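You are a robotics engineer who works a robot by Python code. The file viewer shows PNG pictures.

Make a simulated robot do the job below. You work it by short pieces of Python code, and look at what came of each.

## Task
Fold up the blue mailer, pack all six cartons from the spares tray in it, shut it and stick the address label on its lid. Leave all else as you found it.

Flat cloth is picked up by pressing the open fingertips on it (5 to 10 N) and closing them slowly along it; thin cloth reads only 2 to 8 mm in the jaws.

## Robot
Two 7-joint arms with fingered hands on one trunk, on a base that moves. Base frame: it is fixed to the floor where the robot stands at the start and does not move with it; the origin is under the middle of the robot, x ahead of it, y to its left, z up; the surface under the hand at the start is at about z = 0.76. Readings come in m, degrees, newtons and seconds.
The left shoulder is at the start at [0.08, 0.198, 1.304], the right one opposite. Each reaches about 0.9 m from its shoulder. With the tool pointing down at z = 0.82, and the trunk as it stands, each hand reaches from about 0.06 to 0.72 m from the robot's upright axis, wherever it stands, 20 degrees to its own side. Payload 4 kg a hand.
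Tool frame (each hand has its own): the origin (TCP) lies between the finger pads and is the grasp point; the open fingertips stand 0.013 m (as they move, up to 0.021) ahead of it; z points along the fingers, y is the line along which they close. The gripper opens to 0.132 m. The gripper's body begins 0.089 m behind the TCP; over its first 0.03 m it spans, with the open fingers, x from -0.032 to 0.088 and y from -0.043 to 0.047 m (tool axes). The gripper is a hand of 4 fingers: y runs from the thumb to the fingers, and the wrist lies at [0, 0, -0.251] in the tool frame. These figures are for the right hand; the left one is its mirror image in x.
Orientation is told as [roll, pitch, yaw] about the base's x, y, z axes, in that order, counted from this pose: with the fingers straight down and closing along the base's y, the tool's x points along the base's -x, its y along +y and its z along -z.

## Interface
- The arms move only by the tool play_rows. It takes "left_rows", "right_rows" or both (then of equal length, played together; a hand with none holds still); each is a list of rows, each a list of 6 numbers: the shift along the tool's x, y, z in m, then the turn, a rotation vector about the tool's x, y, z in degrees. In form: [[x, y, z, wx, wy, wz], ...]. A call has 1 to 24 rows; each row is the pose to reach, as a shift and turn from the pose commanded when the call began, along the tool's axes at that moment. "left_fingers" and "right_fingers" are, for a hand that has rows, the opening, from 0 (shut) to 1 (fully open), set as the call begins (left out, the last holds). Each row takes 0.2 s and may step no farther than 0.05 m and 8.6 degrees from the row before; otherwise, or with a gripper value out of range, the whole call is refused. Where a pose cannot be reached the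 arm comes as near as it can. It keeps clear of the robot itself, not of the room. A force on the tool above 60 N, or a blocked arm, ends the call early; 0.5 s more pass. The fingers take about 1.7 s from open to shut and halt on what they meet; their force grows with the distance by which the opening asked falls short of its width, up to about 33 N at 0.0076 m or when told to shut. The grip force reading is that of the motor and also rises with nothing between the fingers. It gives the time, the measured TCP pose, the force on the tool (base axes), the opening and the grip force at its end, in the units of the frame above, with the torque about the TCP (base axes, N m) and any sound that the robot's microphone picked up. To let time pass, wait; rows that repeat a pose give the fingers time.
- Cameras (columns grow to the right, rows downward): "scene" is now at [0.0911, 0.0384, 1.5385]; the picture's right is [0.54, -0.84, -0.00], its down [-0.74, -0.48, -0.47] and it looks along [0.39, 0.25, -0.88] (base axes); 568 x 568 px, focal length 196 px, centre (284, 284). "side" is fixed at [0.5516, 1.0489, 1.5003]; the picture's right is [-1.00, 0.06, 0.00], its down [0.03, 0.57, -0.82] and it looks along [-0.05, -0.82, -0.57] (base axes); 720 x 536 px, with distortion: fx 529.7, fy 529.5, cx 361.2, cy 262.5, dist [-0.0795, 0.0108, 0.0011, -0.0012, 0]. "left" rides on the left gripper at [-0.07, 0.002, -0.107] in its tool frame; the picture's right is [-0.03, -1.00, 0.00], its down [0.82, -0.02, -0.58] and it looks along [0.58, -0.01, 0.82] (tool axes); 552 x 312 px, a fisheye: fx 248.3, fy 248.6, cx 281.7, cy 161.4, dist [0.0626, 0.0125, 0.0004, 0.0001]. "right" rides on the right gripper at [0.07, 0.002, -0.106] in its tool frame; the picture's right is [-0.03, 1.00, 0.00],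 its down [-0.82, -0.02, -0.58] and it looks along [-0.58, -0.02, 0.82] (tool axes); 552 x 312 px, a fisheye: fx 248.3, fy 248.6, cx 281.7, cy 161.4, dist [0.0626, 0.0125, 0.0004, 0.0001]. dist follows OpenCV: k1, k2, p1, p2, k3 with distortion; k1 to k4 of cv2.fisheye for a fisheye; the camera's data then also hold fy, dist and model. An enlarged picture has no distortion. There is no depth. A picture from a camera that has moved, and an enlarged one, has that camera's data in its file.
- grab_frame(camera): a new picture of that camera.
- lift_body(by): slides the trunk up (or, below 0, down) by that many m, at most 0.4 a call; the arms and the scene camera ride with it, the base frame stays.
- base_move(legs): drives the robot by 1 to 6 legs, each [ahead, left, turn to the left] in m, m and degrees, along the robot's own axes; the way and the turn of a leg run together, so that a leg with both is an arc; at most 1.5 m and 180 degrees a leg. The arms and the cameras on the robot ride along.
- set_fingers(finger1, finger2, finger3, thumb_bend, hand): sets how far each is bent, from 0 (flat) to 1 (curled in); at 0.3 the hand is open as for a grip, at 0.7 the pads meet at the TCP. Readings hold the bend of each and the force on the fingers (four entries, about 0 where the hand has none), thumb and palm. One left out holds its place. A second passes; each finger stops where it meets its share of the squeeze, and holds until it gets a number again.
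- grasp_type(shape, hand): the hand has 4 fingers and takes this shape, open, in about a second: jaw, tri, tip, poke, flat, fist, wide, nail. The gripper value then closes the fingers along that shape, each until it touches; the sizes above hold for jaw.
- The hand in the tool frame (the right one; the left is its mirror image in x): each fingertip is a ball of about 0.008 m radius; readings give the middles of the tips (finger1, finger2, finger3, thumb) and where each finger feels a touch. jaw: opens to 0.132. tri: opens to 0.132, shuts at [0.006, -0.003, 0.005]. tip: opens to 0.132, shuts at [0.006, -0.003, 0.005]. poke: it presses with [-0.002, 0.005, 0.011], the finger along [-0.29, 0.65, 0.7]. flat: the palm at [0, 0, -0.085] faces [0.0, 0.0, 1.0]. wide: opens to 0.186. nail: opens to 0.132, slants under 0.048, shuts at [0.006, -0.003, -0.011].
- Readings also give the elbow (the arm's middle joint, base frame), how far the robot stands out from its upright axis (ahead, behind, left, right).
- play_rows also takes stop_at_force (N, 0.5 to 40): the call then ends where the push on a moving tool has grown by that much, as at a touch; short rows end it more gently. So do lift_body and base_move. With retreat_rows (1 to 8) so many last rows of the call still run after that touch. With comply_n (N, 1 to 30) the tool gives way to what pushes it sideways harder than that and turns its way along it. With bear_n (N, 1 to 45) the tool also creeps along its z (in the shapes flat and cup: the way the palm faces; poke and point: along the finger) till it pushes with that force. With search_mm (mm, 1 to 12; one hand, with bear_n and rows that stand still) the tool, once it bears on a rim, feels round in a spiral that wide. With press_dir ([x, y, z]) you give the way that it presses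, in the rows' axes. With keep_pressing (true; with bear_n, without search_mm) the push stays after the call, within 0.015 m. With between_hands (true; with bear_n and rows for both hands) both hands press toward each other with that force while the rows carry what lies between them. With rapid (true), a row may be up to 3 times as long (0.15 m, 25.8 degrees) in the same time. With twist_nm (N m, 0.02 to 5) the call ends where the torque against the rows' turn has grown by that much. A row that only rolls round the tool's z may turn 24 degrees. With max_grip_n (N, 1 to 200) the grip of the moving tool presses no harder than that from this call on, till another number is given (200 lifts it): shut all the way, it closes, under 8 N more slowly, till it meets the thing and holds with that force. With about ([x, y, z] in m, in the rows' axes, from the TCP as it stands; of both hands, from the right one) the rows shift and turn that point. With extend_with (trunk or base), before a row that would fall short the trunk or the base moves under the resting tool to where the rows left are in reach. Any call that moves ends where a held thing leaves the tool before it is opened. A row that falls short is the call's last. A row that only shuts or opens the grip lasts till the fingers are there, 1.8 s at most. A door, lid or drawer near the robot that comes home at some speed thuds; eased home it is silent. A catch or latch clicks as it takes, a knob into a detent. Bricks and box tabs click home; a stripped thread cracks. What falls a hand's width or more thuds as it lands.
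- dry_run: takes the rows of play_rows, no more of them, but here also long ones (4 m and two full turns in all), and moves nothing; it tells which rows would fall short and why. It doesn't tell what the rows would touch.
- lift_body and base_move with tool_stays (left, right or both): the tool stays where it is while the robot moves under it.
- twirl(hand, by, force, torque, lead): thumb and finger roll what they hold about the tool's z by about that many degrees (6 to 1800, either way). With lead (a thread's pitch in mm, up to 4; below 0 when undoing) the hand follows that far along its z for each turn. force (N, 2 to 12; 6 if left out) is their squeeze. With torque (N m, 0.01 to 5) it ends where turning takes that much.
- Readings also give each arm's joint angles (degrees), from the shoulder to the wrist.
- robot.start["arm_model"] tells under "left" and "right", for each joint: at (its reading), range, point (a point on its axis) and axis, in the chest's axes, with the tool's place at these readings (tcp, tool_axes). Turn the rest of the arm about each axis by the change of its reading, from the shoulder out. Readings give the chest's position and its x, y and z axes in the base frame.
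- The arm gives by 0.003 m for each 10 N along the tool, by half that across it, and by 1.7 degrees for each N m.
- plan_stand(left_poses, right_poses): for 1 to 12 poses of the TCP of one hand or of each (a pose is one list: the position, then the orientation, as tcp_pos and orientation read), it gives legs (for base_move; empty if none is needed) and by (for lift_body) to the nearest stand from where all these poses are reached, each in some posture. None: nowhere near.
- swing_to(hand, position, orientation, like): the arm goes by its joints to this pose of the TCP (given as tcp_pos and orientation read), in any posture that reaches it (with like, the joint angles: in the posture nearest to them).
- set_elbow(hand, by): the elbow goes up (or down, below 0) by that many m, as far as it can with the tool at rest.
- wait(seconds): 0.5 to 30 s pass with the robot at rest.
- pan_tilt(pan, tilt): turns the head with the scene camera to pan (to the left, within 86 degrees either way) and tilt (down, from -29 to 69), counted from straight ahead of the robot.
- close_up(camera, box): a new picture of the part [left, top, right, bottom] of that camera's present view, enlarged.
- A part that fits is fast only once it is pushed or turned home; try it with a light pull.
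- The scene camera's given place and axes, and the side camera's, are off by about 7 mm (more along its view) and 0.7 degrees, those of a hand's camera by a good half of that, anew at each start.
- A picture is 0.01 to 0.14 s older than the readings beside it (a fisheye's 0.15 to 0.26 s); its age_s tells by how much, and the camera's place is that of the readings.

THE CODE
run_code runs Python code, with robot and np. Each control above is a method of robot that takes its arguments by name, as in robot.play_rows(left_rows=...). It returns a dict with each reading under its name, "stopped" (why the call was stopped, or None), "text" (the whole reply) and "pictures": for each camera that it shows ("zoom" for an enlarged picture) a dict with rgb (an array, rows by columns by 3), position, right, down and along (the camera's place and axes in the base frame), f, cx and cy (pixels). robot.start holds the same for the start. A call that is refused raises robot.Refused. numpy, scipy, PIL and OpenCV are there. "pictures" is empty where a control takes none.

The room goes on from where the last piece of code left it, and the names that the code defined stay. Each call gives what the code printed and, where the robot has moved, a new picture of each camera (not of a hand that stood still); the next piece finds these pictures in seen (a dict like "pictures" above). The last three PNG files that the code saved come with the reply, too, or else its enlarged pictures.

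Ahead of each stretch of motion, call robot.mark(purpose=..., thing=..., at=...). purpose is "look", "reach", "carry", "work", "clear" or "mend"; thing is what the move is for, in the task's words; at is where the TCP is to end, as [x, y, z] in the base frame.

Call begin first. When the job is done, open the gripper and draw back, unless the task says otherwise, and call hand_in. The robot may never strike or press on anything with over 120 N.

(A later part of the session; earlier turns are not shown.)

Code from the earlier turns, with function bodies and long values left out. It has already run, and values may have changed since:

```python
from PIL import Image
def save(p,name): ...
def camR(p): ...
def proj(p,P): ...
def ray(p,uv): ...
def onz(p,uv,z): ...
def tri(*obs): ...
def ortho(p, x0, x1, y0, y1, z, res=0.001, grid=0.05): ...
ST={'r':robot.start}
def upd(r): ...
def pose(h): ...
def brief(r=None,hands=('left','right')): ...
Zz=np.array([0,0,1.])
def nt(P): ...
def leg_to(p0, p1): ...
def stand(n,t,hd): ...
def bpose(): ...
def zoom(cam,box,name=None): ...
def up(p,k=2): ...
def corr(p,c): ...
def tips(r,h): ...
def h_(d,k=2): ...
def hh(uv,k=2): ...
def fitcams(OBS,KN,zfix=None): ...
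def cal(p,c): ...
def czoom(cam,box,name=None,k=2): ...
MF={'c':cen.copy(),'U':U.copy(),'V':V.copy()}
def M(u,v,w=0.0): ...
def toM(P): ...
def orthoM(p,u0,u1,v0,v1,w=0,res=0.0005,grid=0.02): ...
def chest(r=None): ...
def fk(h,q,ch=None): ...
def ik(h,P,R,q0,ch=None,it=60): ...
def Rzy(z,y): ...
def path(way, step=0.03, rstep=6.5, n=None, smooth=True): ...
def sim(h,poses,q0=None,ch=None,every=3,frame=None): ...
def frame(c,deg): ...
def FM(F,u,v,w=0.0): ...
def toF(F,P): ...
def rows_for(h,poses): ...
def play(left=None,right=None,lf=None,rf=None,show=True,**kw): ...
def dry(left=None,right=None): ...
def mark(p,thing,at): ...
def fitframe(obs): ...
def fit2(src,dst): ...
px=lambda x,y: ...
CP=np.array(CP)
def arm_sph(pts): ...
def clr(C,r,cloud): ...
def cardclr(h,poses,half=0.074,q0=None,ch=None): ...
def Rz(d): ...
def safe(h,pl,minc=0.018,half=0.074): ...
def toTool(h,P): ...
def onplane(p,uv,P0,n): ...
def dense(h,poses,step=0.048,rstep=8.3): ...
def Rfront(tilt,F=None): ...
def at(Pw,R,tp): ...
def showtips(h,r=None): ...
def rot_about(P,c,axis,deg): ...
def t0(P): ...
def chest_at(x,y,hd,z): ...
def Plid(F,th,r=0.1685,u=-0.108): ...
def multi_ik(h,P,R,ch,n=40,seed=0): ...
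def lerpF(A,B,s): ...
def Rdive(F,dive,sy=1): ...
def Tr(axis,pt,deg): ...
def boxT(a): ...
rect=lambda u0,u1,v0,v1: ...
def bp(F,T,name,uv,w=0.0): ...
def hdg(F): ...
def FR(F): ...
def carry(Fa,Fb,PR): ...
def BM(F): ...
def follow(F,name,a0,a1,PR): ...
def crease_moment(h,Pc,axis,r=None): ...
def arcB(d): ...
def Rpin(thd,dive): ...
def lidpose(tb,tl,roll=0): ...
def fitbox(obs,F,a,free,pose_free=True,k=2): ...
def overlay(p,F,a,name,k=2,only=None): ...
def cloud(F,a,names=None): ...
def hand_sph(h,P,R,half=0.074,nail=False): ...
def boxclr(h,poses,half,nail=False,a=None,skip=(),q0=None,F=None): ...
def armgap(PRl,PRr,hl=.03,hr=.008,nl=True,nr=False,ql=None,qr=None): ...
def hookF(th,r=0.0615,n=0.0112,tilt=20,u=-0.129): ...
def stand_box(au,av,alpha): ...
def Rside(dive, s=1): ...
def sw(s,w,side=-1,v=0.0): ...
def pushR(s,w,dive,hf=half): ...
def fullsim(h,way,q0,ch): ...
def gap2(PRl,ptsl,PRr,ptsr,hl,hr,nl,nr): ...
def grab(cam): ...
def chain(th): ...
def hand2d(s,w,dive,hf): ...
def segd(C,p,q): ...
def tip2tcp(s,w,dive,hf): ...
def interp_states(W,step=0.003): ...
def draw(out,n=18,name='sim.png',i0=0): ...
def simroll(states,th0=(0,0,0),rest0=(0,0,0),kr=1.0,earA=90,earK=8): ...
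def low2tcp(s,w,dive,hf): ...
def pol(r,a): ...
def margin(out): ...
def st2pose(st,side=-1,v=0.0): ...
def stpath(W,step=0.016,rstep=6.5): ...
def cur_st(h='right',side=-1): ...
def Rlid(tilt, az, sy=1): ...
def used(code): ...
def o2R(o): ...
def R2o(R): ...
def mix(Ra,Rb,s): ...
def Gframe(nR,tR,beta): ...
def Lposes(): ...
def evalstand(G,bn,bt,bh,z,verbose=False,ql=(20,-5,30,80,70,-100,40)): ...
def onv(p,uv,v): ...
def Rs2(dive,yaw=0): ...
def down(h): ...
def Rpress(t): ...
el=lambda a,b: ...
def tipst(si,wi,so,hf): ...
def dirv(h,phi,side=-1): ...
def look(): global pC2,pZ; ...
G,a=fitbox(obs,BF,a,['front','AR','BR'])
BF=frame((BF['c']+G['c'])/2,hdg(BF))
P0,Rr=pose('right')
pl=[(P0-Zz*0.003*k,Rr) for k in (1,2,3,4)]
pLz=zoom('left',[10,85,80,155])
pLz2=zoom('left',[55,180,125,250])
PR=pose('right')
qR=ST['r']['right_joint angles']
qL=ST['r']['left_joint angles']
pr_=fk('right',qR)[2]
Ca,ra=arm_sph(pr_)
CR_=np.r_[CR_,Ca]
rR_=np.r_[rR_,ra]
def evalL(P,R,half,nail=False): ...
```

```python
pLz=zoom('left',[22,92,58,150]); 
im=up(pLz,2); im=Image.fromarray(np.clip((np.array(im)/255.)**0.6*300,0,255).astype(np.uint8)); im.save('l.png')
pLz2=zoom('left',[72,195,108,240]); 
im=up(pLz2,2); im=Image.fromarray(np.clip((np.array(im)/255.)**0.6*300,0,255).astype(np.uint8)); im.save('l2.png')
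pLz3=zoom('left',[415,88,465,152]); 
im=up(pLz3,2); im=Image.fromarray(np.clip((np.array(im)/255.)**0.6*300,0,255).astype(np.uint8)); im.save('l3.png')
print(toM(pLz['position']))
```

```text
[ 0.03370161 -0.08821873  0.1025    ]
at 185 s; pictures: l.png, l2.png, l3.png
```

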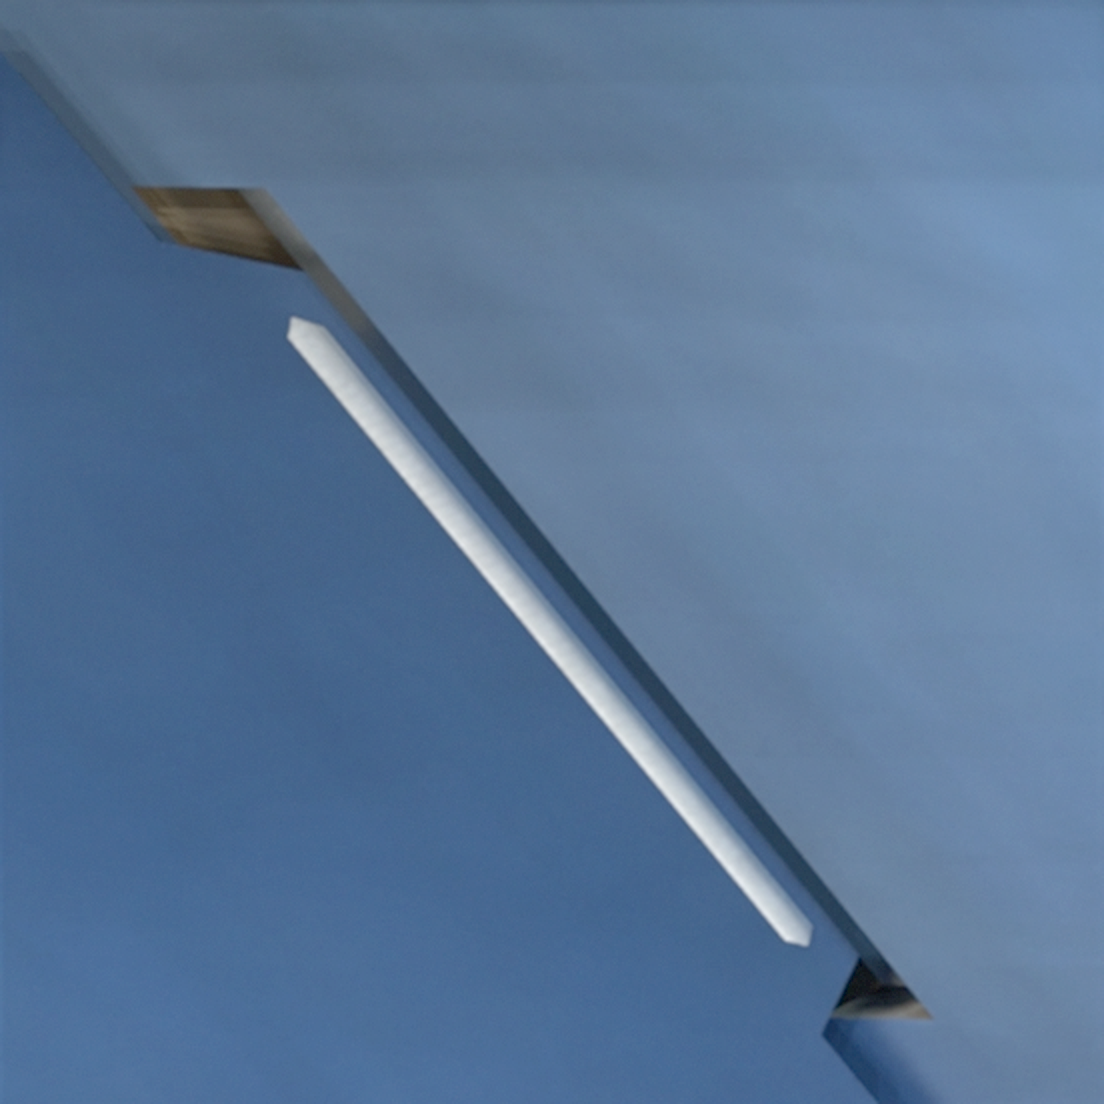

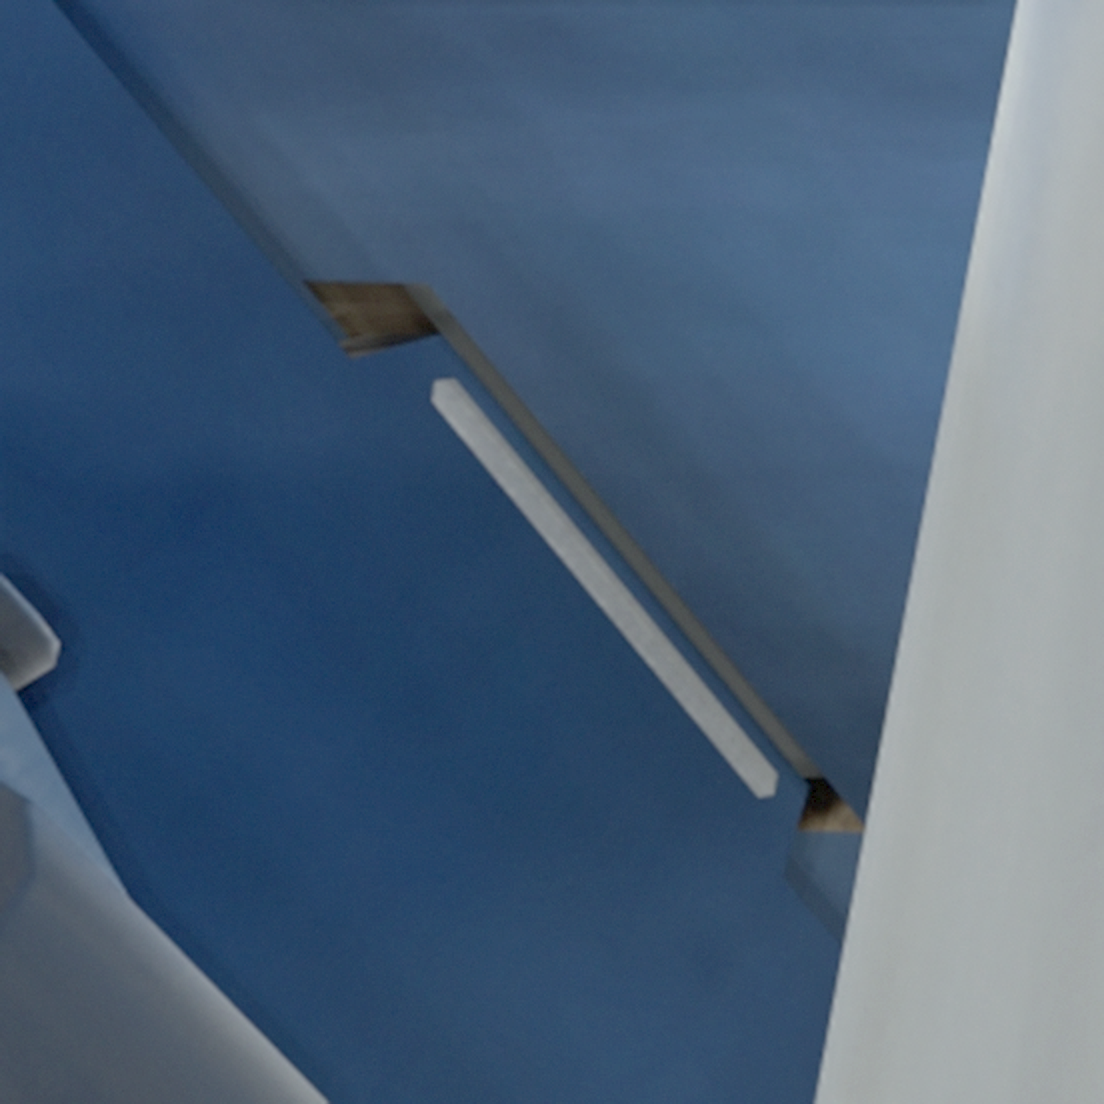

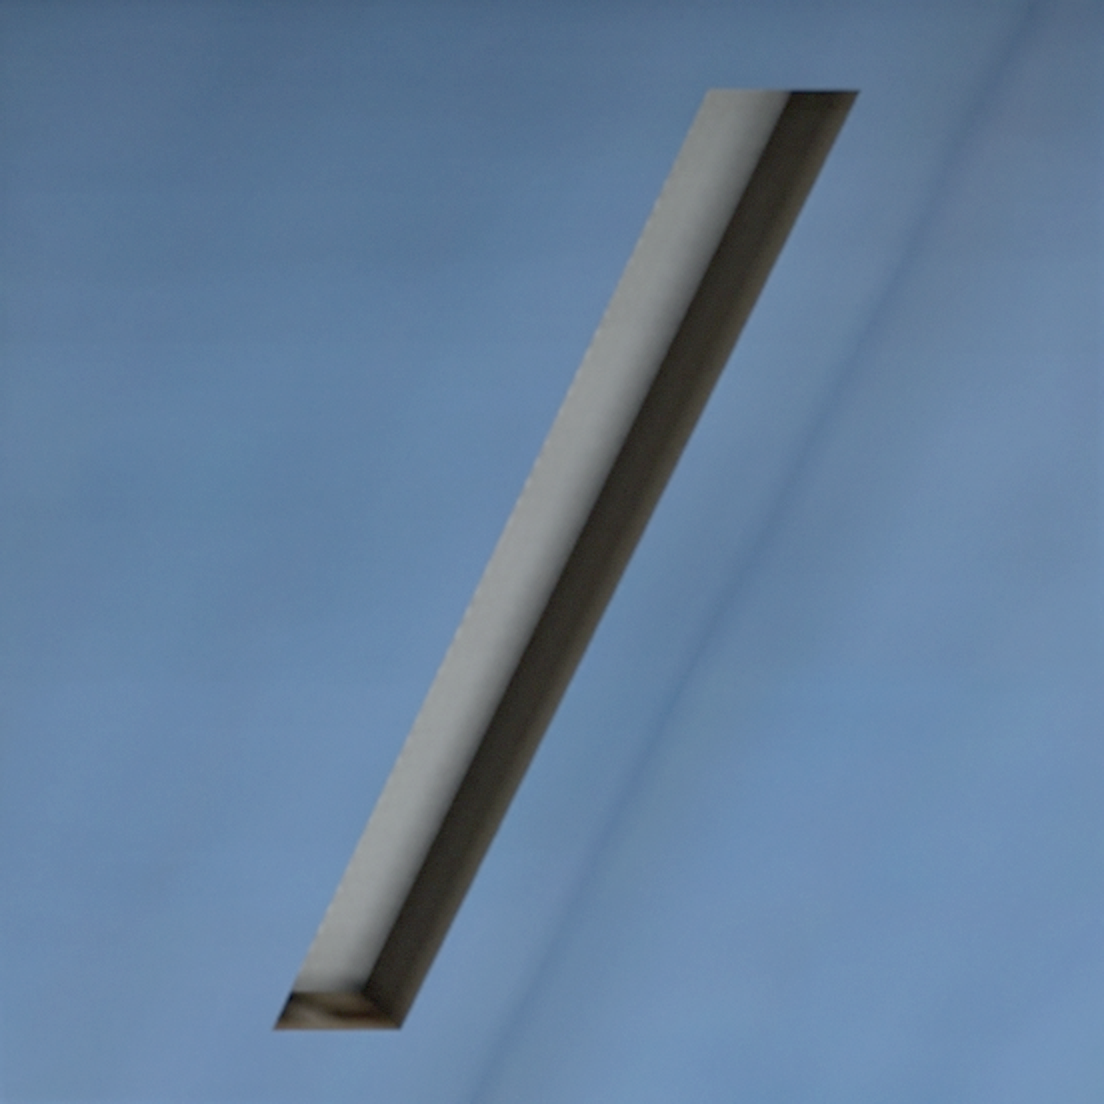

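```python
mark('work','blue mailer, right wall',pose('right')[0])
r=upd(robot.play_rows(right_rows=[[0]*6]*4,right_fingers=0.27)); brief(r); showtips('right'); print([l for l in r['text'].split('\n') if not l.startswith(('left_','right_'))])
pL=grab('left'); up(pL,2).save('l.png')
def gam(p,name):
    im=up(p,2); Image.fromarray(np.clip((np.array(im)/255.)**0.6*300,0,255).astype(np.uint8)).save(name)
pLz=zoom('left',[22,92,58,150]); gam(pLz,'l2.png')
```

```text
t 189.9 stopped: None | base [0.8883, -0.8125, 77.5] chest z 1.3001
  left [0.7405, -0.121, 0.7604] [-0.1, 0.3, -135.6] F [0.2, 1.5, 17.8] open 0.0154 grip 0.0 ff [8.0, 5.8, 3.0, 0.1, 1.1, 0.0] elbow [0.7229, -0.4126, 1.1129] q [10.0, 44.7, 10.3, 22.8, 152.6, 92.4, 19.7]
  right [0.8605, -0.2234, 0.7925] [4.0, 0.1, 44.3] F [-2.0, 0.5, -0.8] open 0.0506 grip 0.1 ff [0.0, 0.8, 0.0, 0.0, 0.0, 0.0] elbow [0.9857, -0.5055, 1.1455] q [-35.1, 49.9, 12.3, 15.1, 27.2, -87.6, 3.2]
  tips [[-0.0865, -0.0181, 0.0268], [-0.0868, 0.0174, 0.025], [-0.1543, 0.0186, 0.0212], [-0.1549, -0.0171, 0.0217]] F(uvw) [ 1.7 -1.1 -0.8] ff [0.0, 0.8, 0.0, 0.0, 0.0, 0.0]
  touch [None, [-0.0184, 0.0264, 0.0068], None, None]
['time_s: 189.9', "right joints allow a turn about the tool's z of: [170.0, -170.0]", 'trunk travel left (down, up): [-0.709, 0.131]', 'robot x, y, heading: [0.8883, -0.8125, 77.5]', 'stands out: [0.701, 0.275, 0.369, 0.292]', 'chest position: [0.8865, -0.81, 1.3001]', 'chest axes: [[0.2218, 0.9751, -0.0015], [-0.9751, 0.2218, -0.0005], [-0.0001, 0.0016, 1.0]]', 'head pan, tilt: [0.0, 58.1]', 'stops so far: 2']
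at 190 s; pictures: scene, right, side, l.png, l2.png
```

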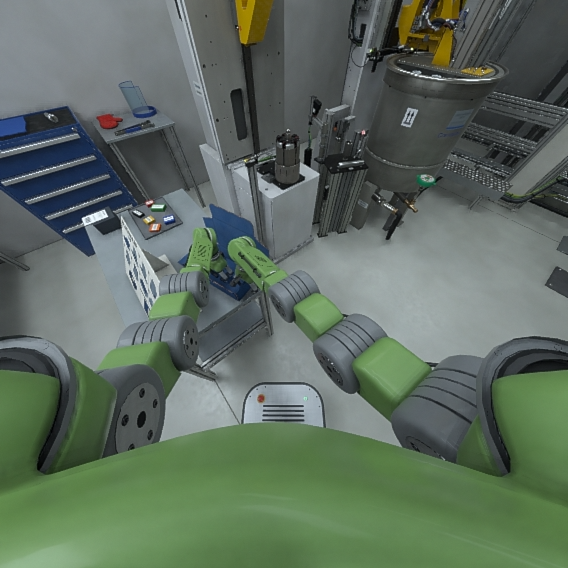

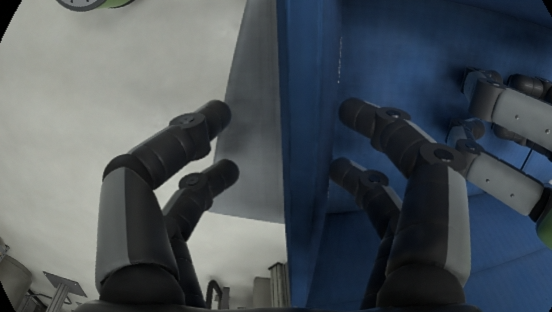

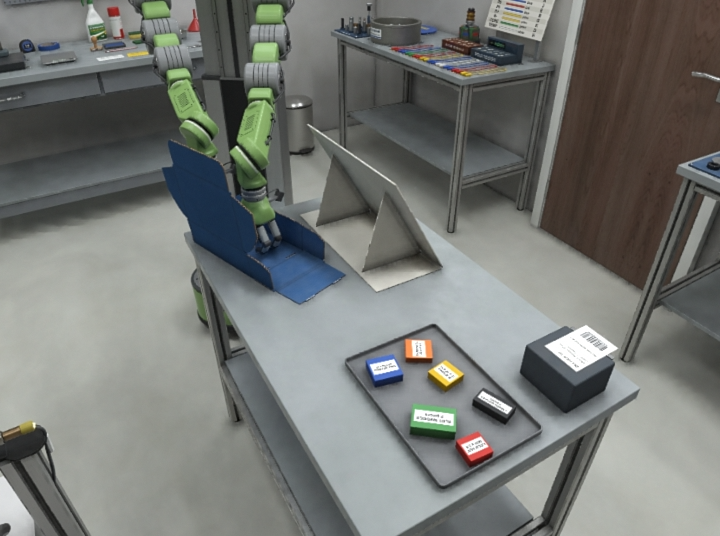

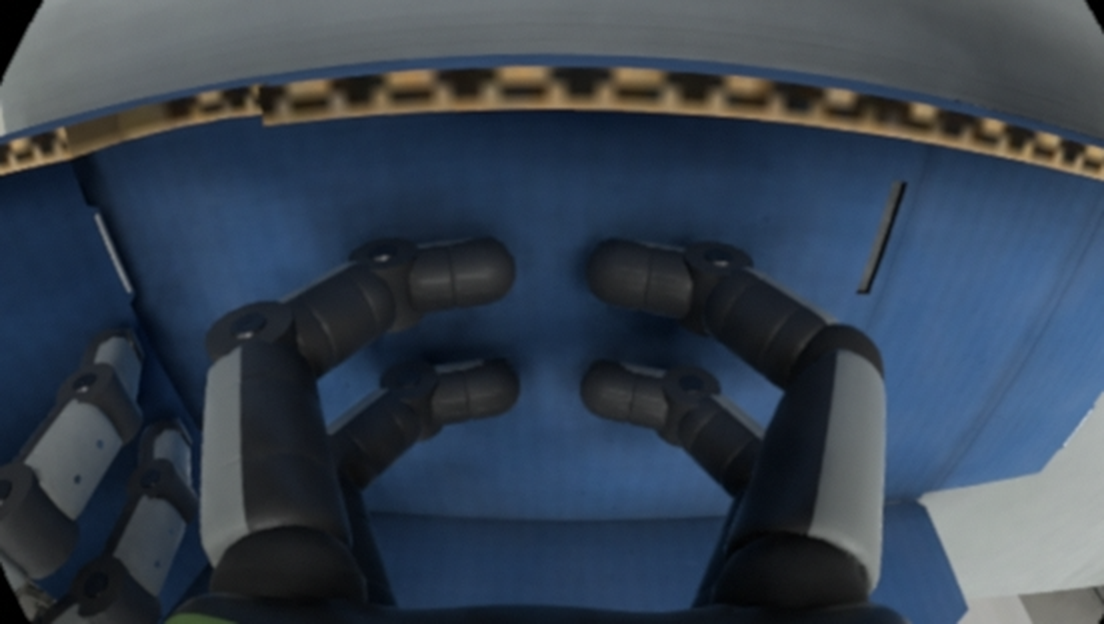

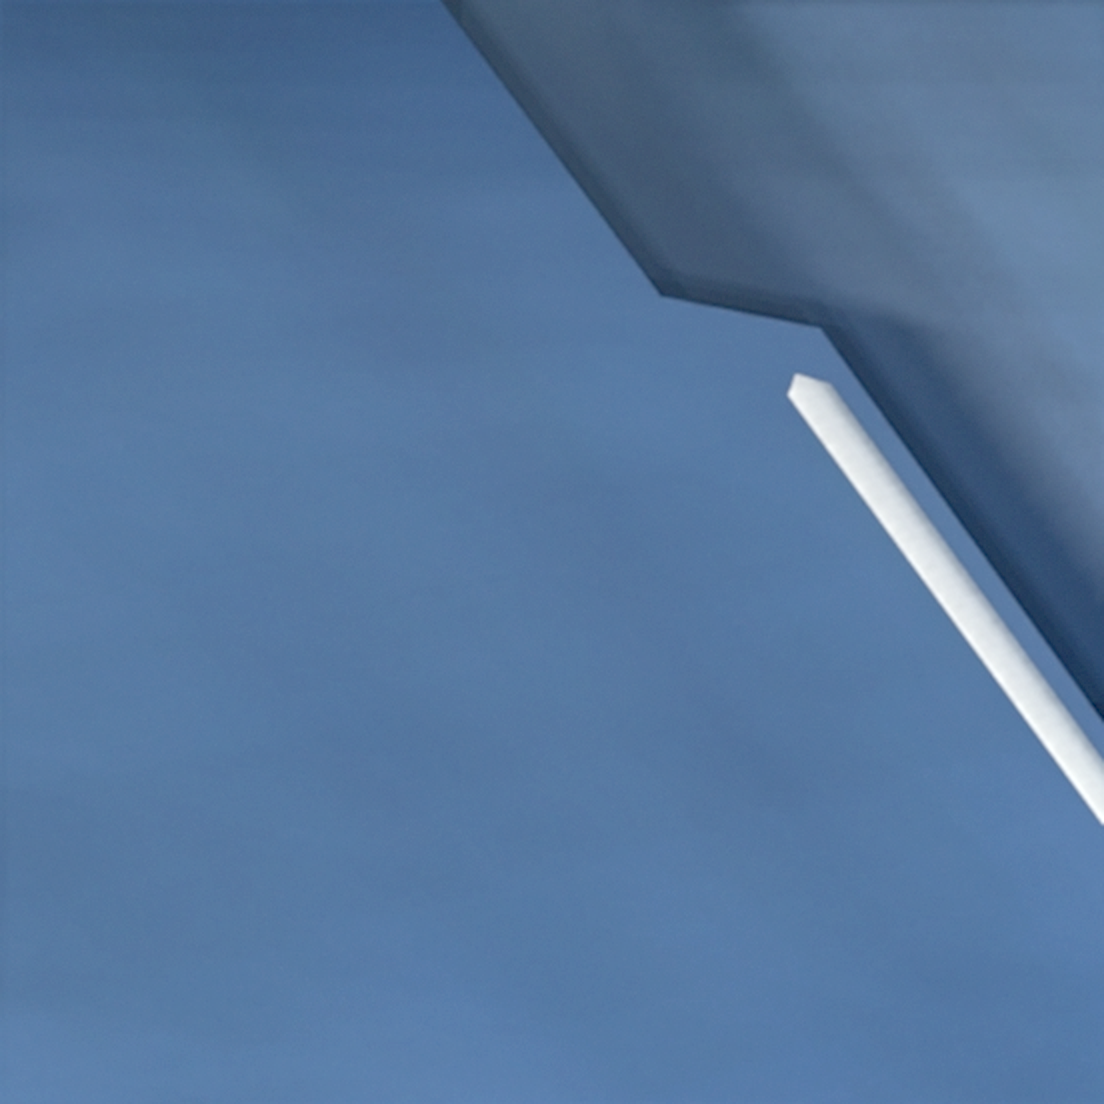

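```python
pS=czoom('side',[165,120,345,310],'s.png'); pC=czoom('scene',[215,262,275,322],'c.png'); pC2=czoom('scene',[226,283,252,309],'c2.png')
PRn=(M(-0.118,0.024,0.033),Rside(86)); qR=ST['r']['right_joint angles']; qRn,e=ik('right',*PRn,qR)
CR_,rR_=hand_sph('right',*PRn,0.010); pr_=fk('right',qRn)[2]; Ca,ra=arm_sph(pr_); CR_=np.r_[CR_,Ca]; rR_=np.r_[rR_,ra]
print('right max v',(toM(CR_)[:,1]+rR_).max())
for half in (0.074,0.06,0.05,0.04):
  for dive in (90,82,75):
    R=Rzy(-np.cos(np.radians(dive))*MF['U']-np.sin(np.radians(dive))*Zz,-np.sin(np.radians(dive))*MF['U']+np.cos(np.radians(dive))*Zz)
    P=M(-0.114,-0.053,0.086)-R@np.array([0,half,0.005])
    print('pair',half,dive,'lever %.3f'%((half-0.034)*np.sin(np.radians(dive))+0.092*np.cos(np.radians(dive))),np.round(toM(P),3),*evalL(P,R,half))
```

```text
right max v 0.08000000000000002
pair 0.074 90 lever 0.040 [-0.04  -0.053  0.091] gap 0.008 card 0.115 err 0.000 [  7   8  51  42 135 127   5]
pair 0.074 82 lever 0.052 [-0.04  -0.053  0.081] gap 0.014 card 0.097 err 0.000 [ 10  15  47  35 140 128   2]
pair 0.074 75 lever 0.062 [-0.041 -0.053  0.072] gap 0.017 card 0.082 err 0.000 [ 12  22  41  28 145 129   0]
pair 0.06 90 lever 0.026 [-0.054 -0.053  0.091] gap 0.003 card 0.119 err 0.000 [  5   6  53  44 134 128   6]
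pair 0.06 82 lever 0.039 [-0.054 -0.053  0.083] gap 0.007 card 0.105 err 0.000 [  8  12  49  37 139 130   2]
pair 0.06 75 lever 0.049 [-0.055 -0.053  0.075] gap 0.012 card 0.089 err 0.000 [ 11  19  45  30 143 131   0]
pair 0.05 90 lever 0.016 [-0.064 -0.053  0.091] gap -0.002 card 0.123 err 0.000 [  4   4  54  45 134 129   6]
pair 0.05 82 lever 0.029 [-0.064 -0.053  0.084] gap 0.003 card 0.110 err 0.000 [  8  10  51  38 138 131   3]
pair 0.05 75 lever 0.039 [-0.064 -0.053  0.078] gap 0.007 card 0.094 err 0.000 [ 10  16  47  32 143 132   0]
pair 0.04 90 lever 0.006 [-0.074 -0.053  0.091] gap -0.006 card 0.128 err 0.000 [  3   2  55  46 133 129   7]
pair 0.04 82 lever 0.019 [-0.074 -0.053  0.085] gap -0.002 card 0.116 err 0.000 [  7   8  52  39 138 132   3]
pair 0.04 75 lever 0.030 [-0.074 -0.053  0.08 ] gap 0.002 card 0.099 err 0.000 [  9  14  49  33 142 134   0]
at 190 s; pictures: s.png, c.png, c2.png
```

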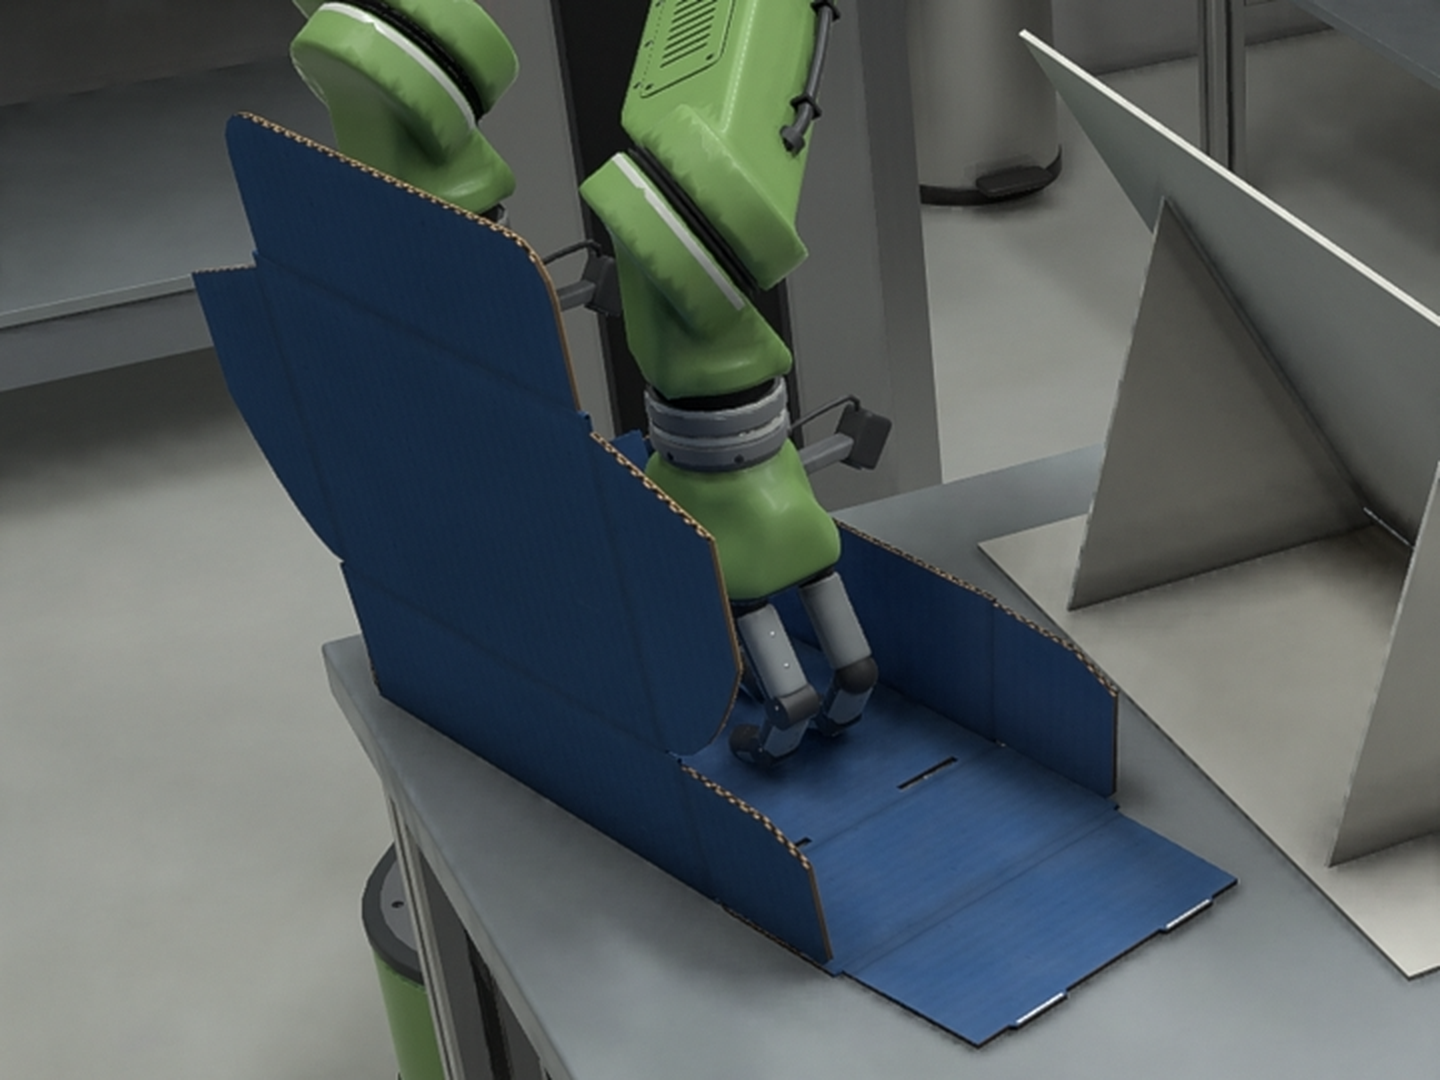

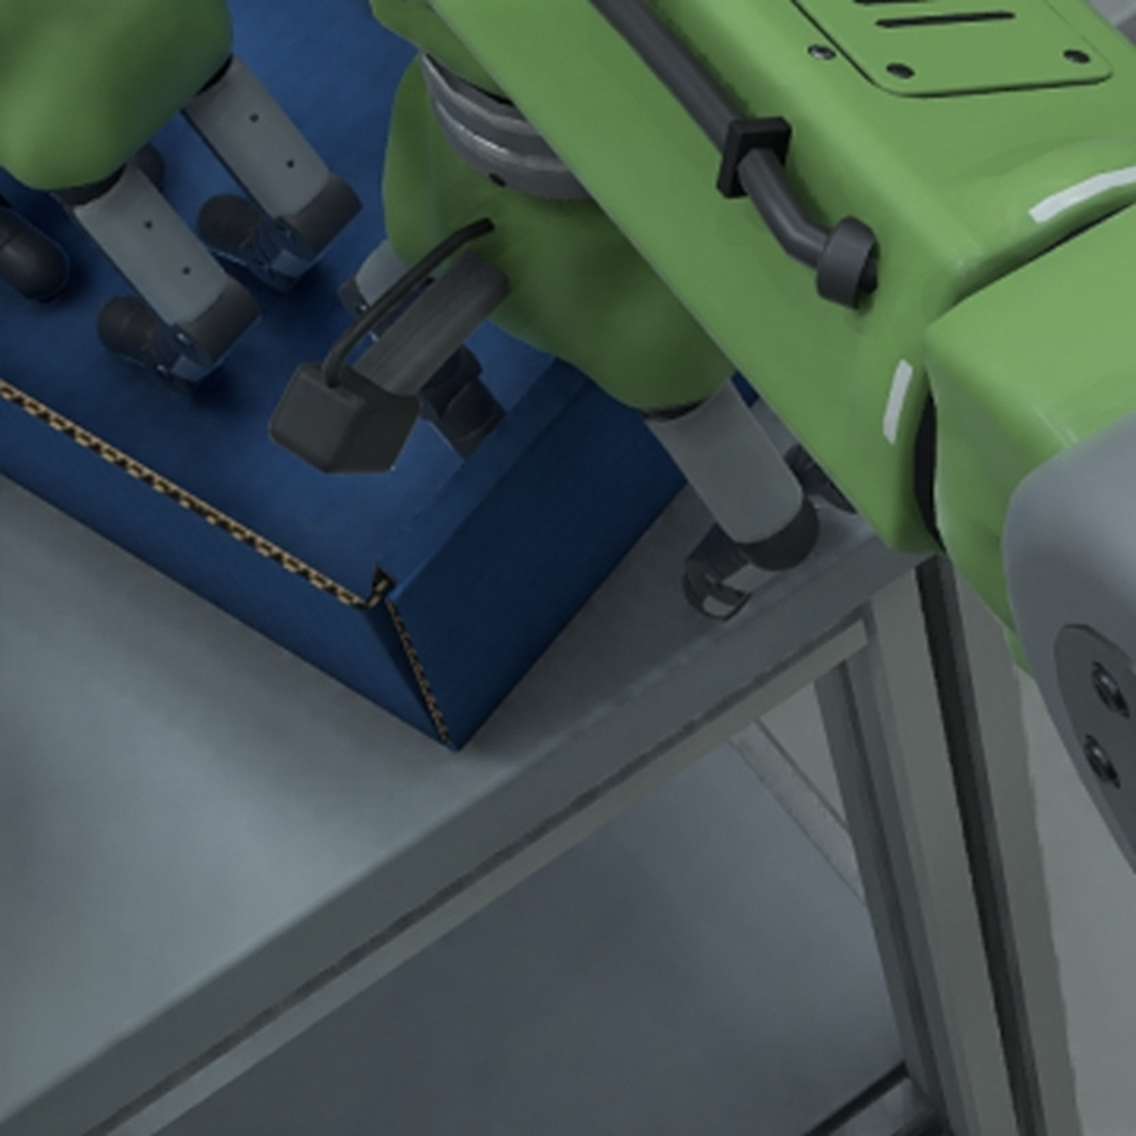

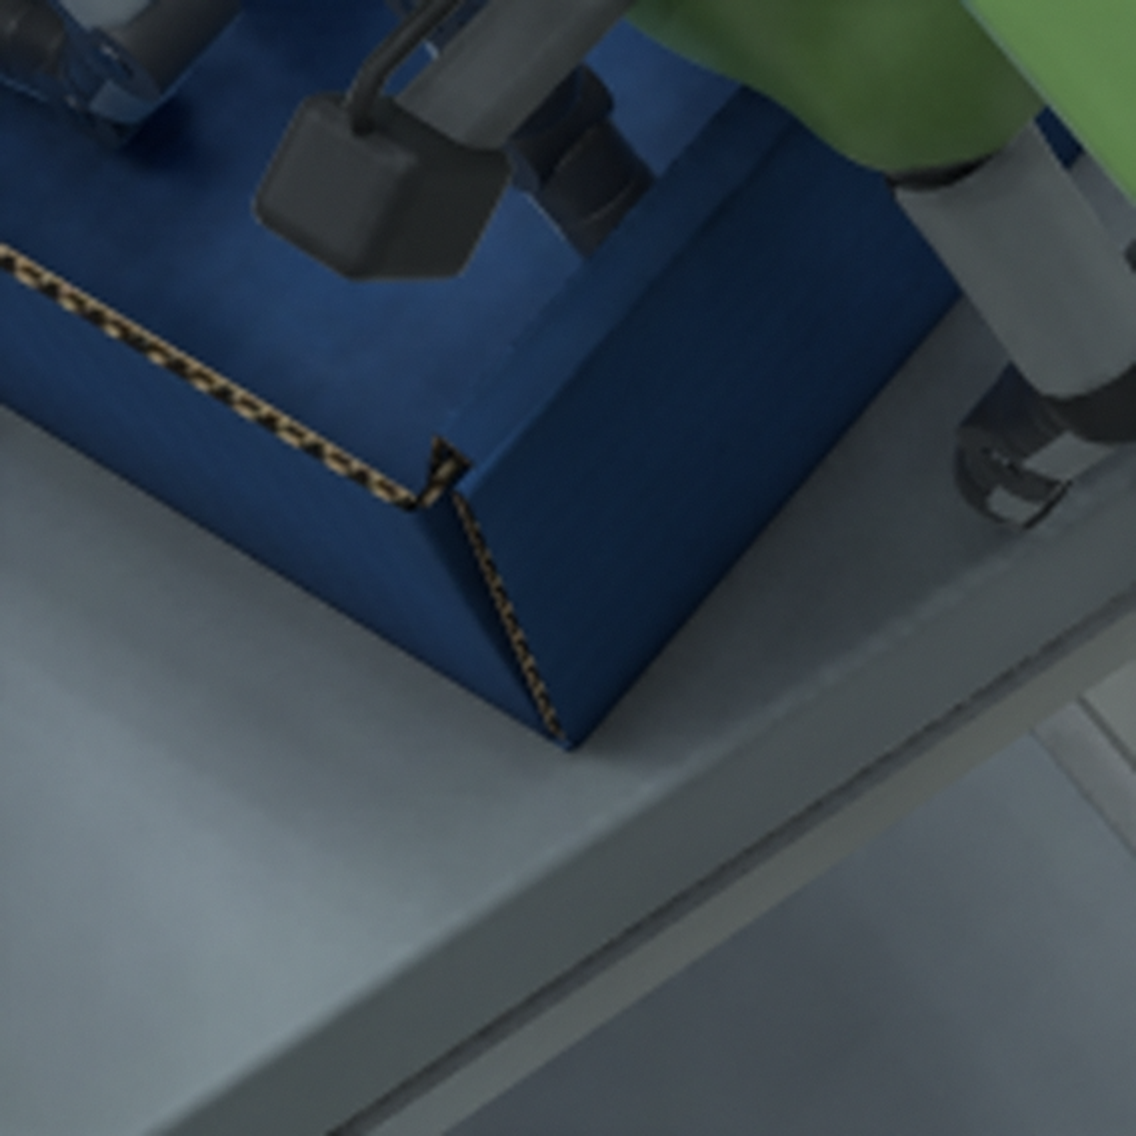

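```python
obs=[(pS,(978,1045),'CL',(0.2806,0.0757)),(pS,(1238,881),'CL',(0.2806,-0.0757)),(pS,(1115,693),'eFL',(0.2,-0.139)),(pS,(812,867),'eBL',(0.2,0.139)),
(pS,(193,273),'dR',(-0.181,0.287)),(pS,(712,540),'dL',(0.181,0.287)),
(pC2,(569,747),'AR',(-0.125,-0.083)),(pC2,(414,505),'front',(-0.123,-0.157)),(pC2,(456,497),'AR',(-0.201,-0.083)),(pC2,(435,438),'BR',(-0.207,-0.079))]
a.update(BR=65,AR=88)
G,a=fitbox(obs,BF,a,['front','back','lid','AR','CL'])
print(toF(BF,G['c'])); BF=G; MF.update(BF); showtips('right'); showtips('left')
Rl=Rzy(-Zz,-MF['U']); PLp=(M(-0.036,-0.012,0.022),Rl)
for dive,hf_ in((75,0.014),(68,0.012),(60,0.011)):
    PRn=st2pose(tip2tcp(0.005,0.086,dive,hf_)); qRn,e=ik('right',*PRn,qR); qLn,e2=ik('left',*PLp,qL)
    print(dive,np.round(qRn),np.round(qLn),'gap %.3f'%gap2(PLp,fk('left',qLn)[2],PRn,fk('right',qRn)[2],0.074,hf_,False,False),e,e2)
```

```text
centre(M0) [-0.15    0.0134] hdg 134.9 {'front': np.float64(85.7), 'back': np.float64(85.0), 'lid': np.float64(-0.1), 'AR': np.float64(89.1), 'CL': np.float64(1.5)} res mm [0.4 0.4 1.2 0.4 1.  0.3 1.2 0.4 0.9 0.6]
[0.00477436 0.00127746 0.        ]
  tips [[-0.0909, -0.0209, 0.0268], [-0.0918, 0.0146, 0.025], [-0.1593, 0.0146, 0.0212], [-0.1593, -0.0211, 0.0217]] F(uvw) [ 1.8 -1.1 -0.8] ff [0.0, 0.8, 0.0, 0.0, 0.0, 0.0]
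  touch [None, [-0.0184, 0.0264, 0.0068], None, None]
  tips [[0.0148, -0.0341, 0.0068], [0.0142, 0.001, 0.007], [0.0464, 0.002, 0.0072], [0.0473, -0.0342, 0.0079]] F(uvw) [ 0.9  1.2 17.8] ff [8.0, 5.8, 3.0, 0.1, 1.1, 0.0]
  touch [[-0.0189, 0.0132, -0.003], [0.0186, 0.0135, -0.0032], [0.0177, -0.0142, -0.0032], [-0.0201, -0.0135, -0.0034]]
75 [-33.  22.  44.  28.  35. -96.   4.] [  4.  25.  30.  34. 146. 108.  19.] gap 0.015 2.5243819500879426e-06 4.997670921440122e-06
68 [-31.  14.  47.  34.  37. -91.  -0.] [  4.  25.  30.  34. 146. 108.  19.] gap 0.016 6.280196760550037e-05 4.997670921440122e-06
60 [-30.   7.  48.  41.  38. -83.  -6.] [  4.  25.  30.  34. 146. 108.  19.] gap 0.016 2.2937898914308414e-05 4.997670921440122e-06
at 190 s; pictures: none, as the robot has not moved
```

```python
s0=cur_st()
Wp=[s0,tip2tcp(0.026,0.055,85,0.034),tip2tcp(0.016,0.083,84,0.034),tip2tcp(0.004,0.094,82,0.034)]
pl=[st2pose(s,v=0.0) for s in stpath(Wp,0.016,6)]
mark('reach','blue mailer, spine of right wall',pl[-1][0])
r=play(right=pl); showtips('right')
pC2=czoom('scene',[226,283,252,309],'c2.png'); pZ=czoom('right',[215,0,375,160],'z.png'); pL=grab('left'); up(pL,2).save('l.png')
```

```text
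t 191.4 stopped: None | base [0.8883, -0.8125, 77.5] chest z 1.2995
  left [0.7404, -0.1208, 0.76] [-0.2, 0.3, -135.6] F [-2.4, 1.2, 19.5] open 0.0164 grip 0.1 ff [7.9, 5.5, 4.7, 0.0, 0.7, 0.0] elbow [0.7245, -0.4111, 1.1134] q [10.0, 45.1, 9.7, 22.6, 152.7, 91.9, 19.9]
  right [0.8845, -0.2406, 0.8511] [8.1, 0.1, 44.5] F [-0.1, 0.2, 0.7] open 0.0495 grip 0.1 ff [0.0, 0.0, 0.1, 0.0, 0.0, 0.0] elbow [1.0168, -0.5524, 1.1195] q [-32.9, 23.1, 46.4, 23.6, 35.8, -103.4, 8.0]
  TEXT: right joints allow a turn about the tool's z of: [170.0, -180.0] | stops so far: 2
  tips [[-0.121, -0.0162, 0.0874], [-0.1237, 0.0194, 0.0871], [-0.1877, 0.0196, 0.0775], [-0.1879, -0.0161, 0.078]] F(uvw) [0.2 0.1 0.7] ff [0.0, 0.0, 0.1, 0.0, 0.0, 0.0]
at 191 s; pictures: scene, right, side, c2.png, z.png, l.png
```

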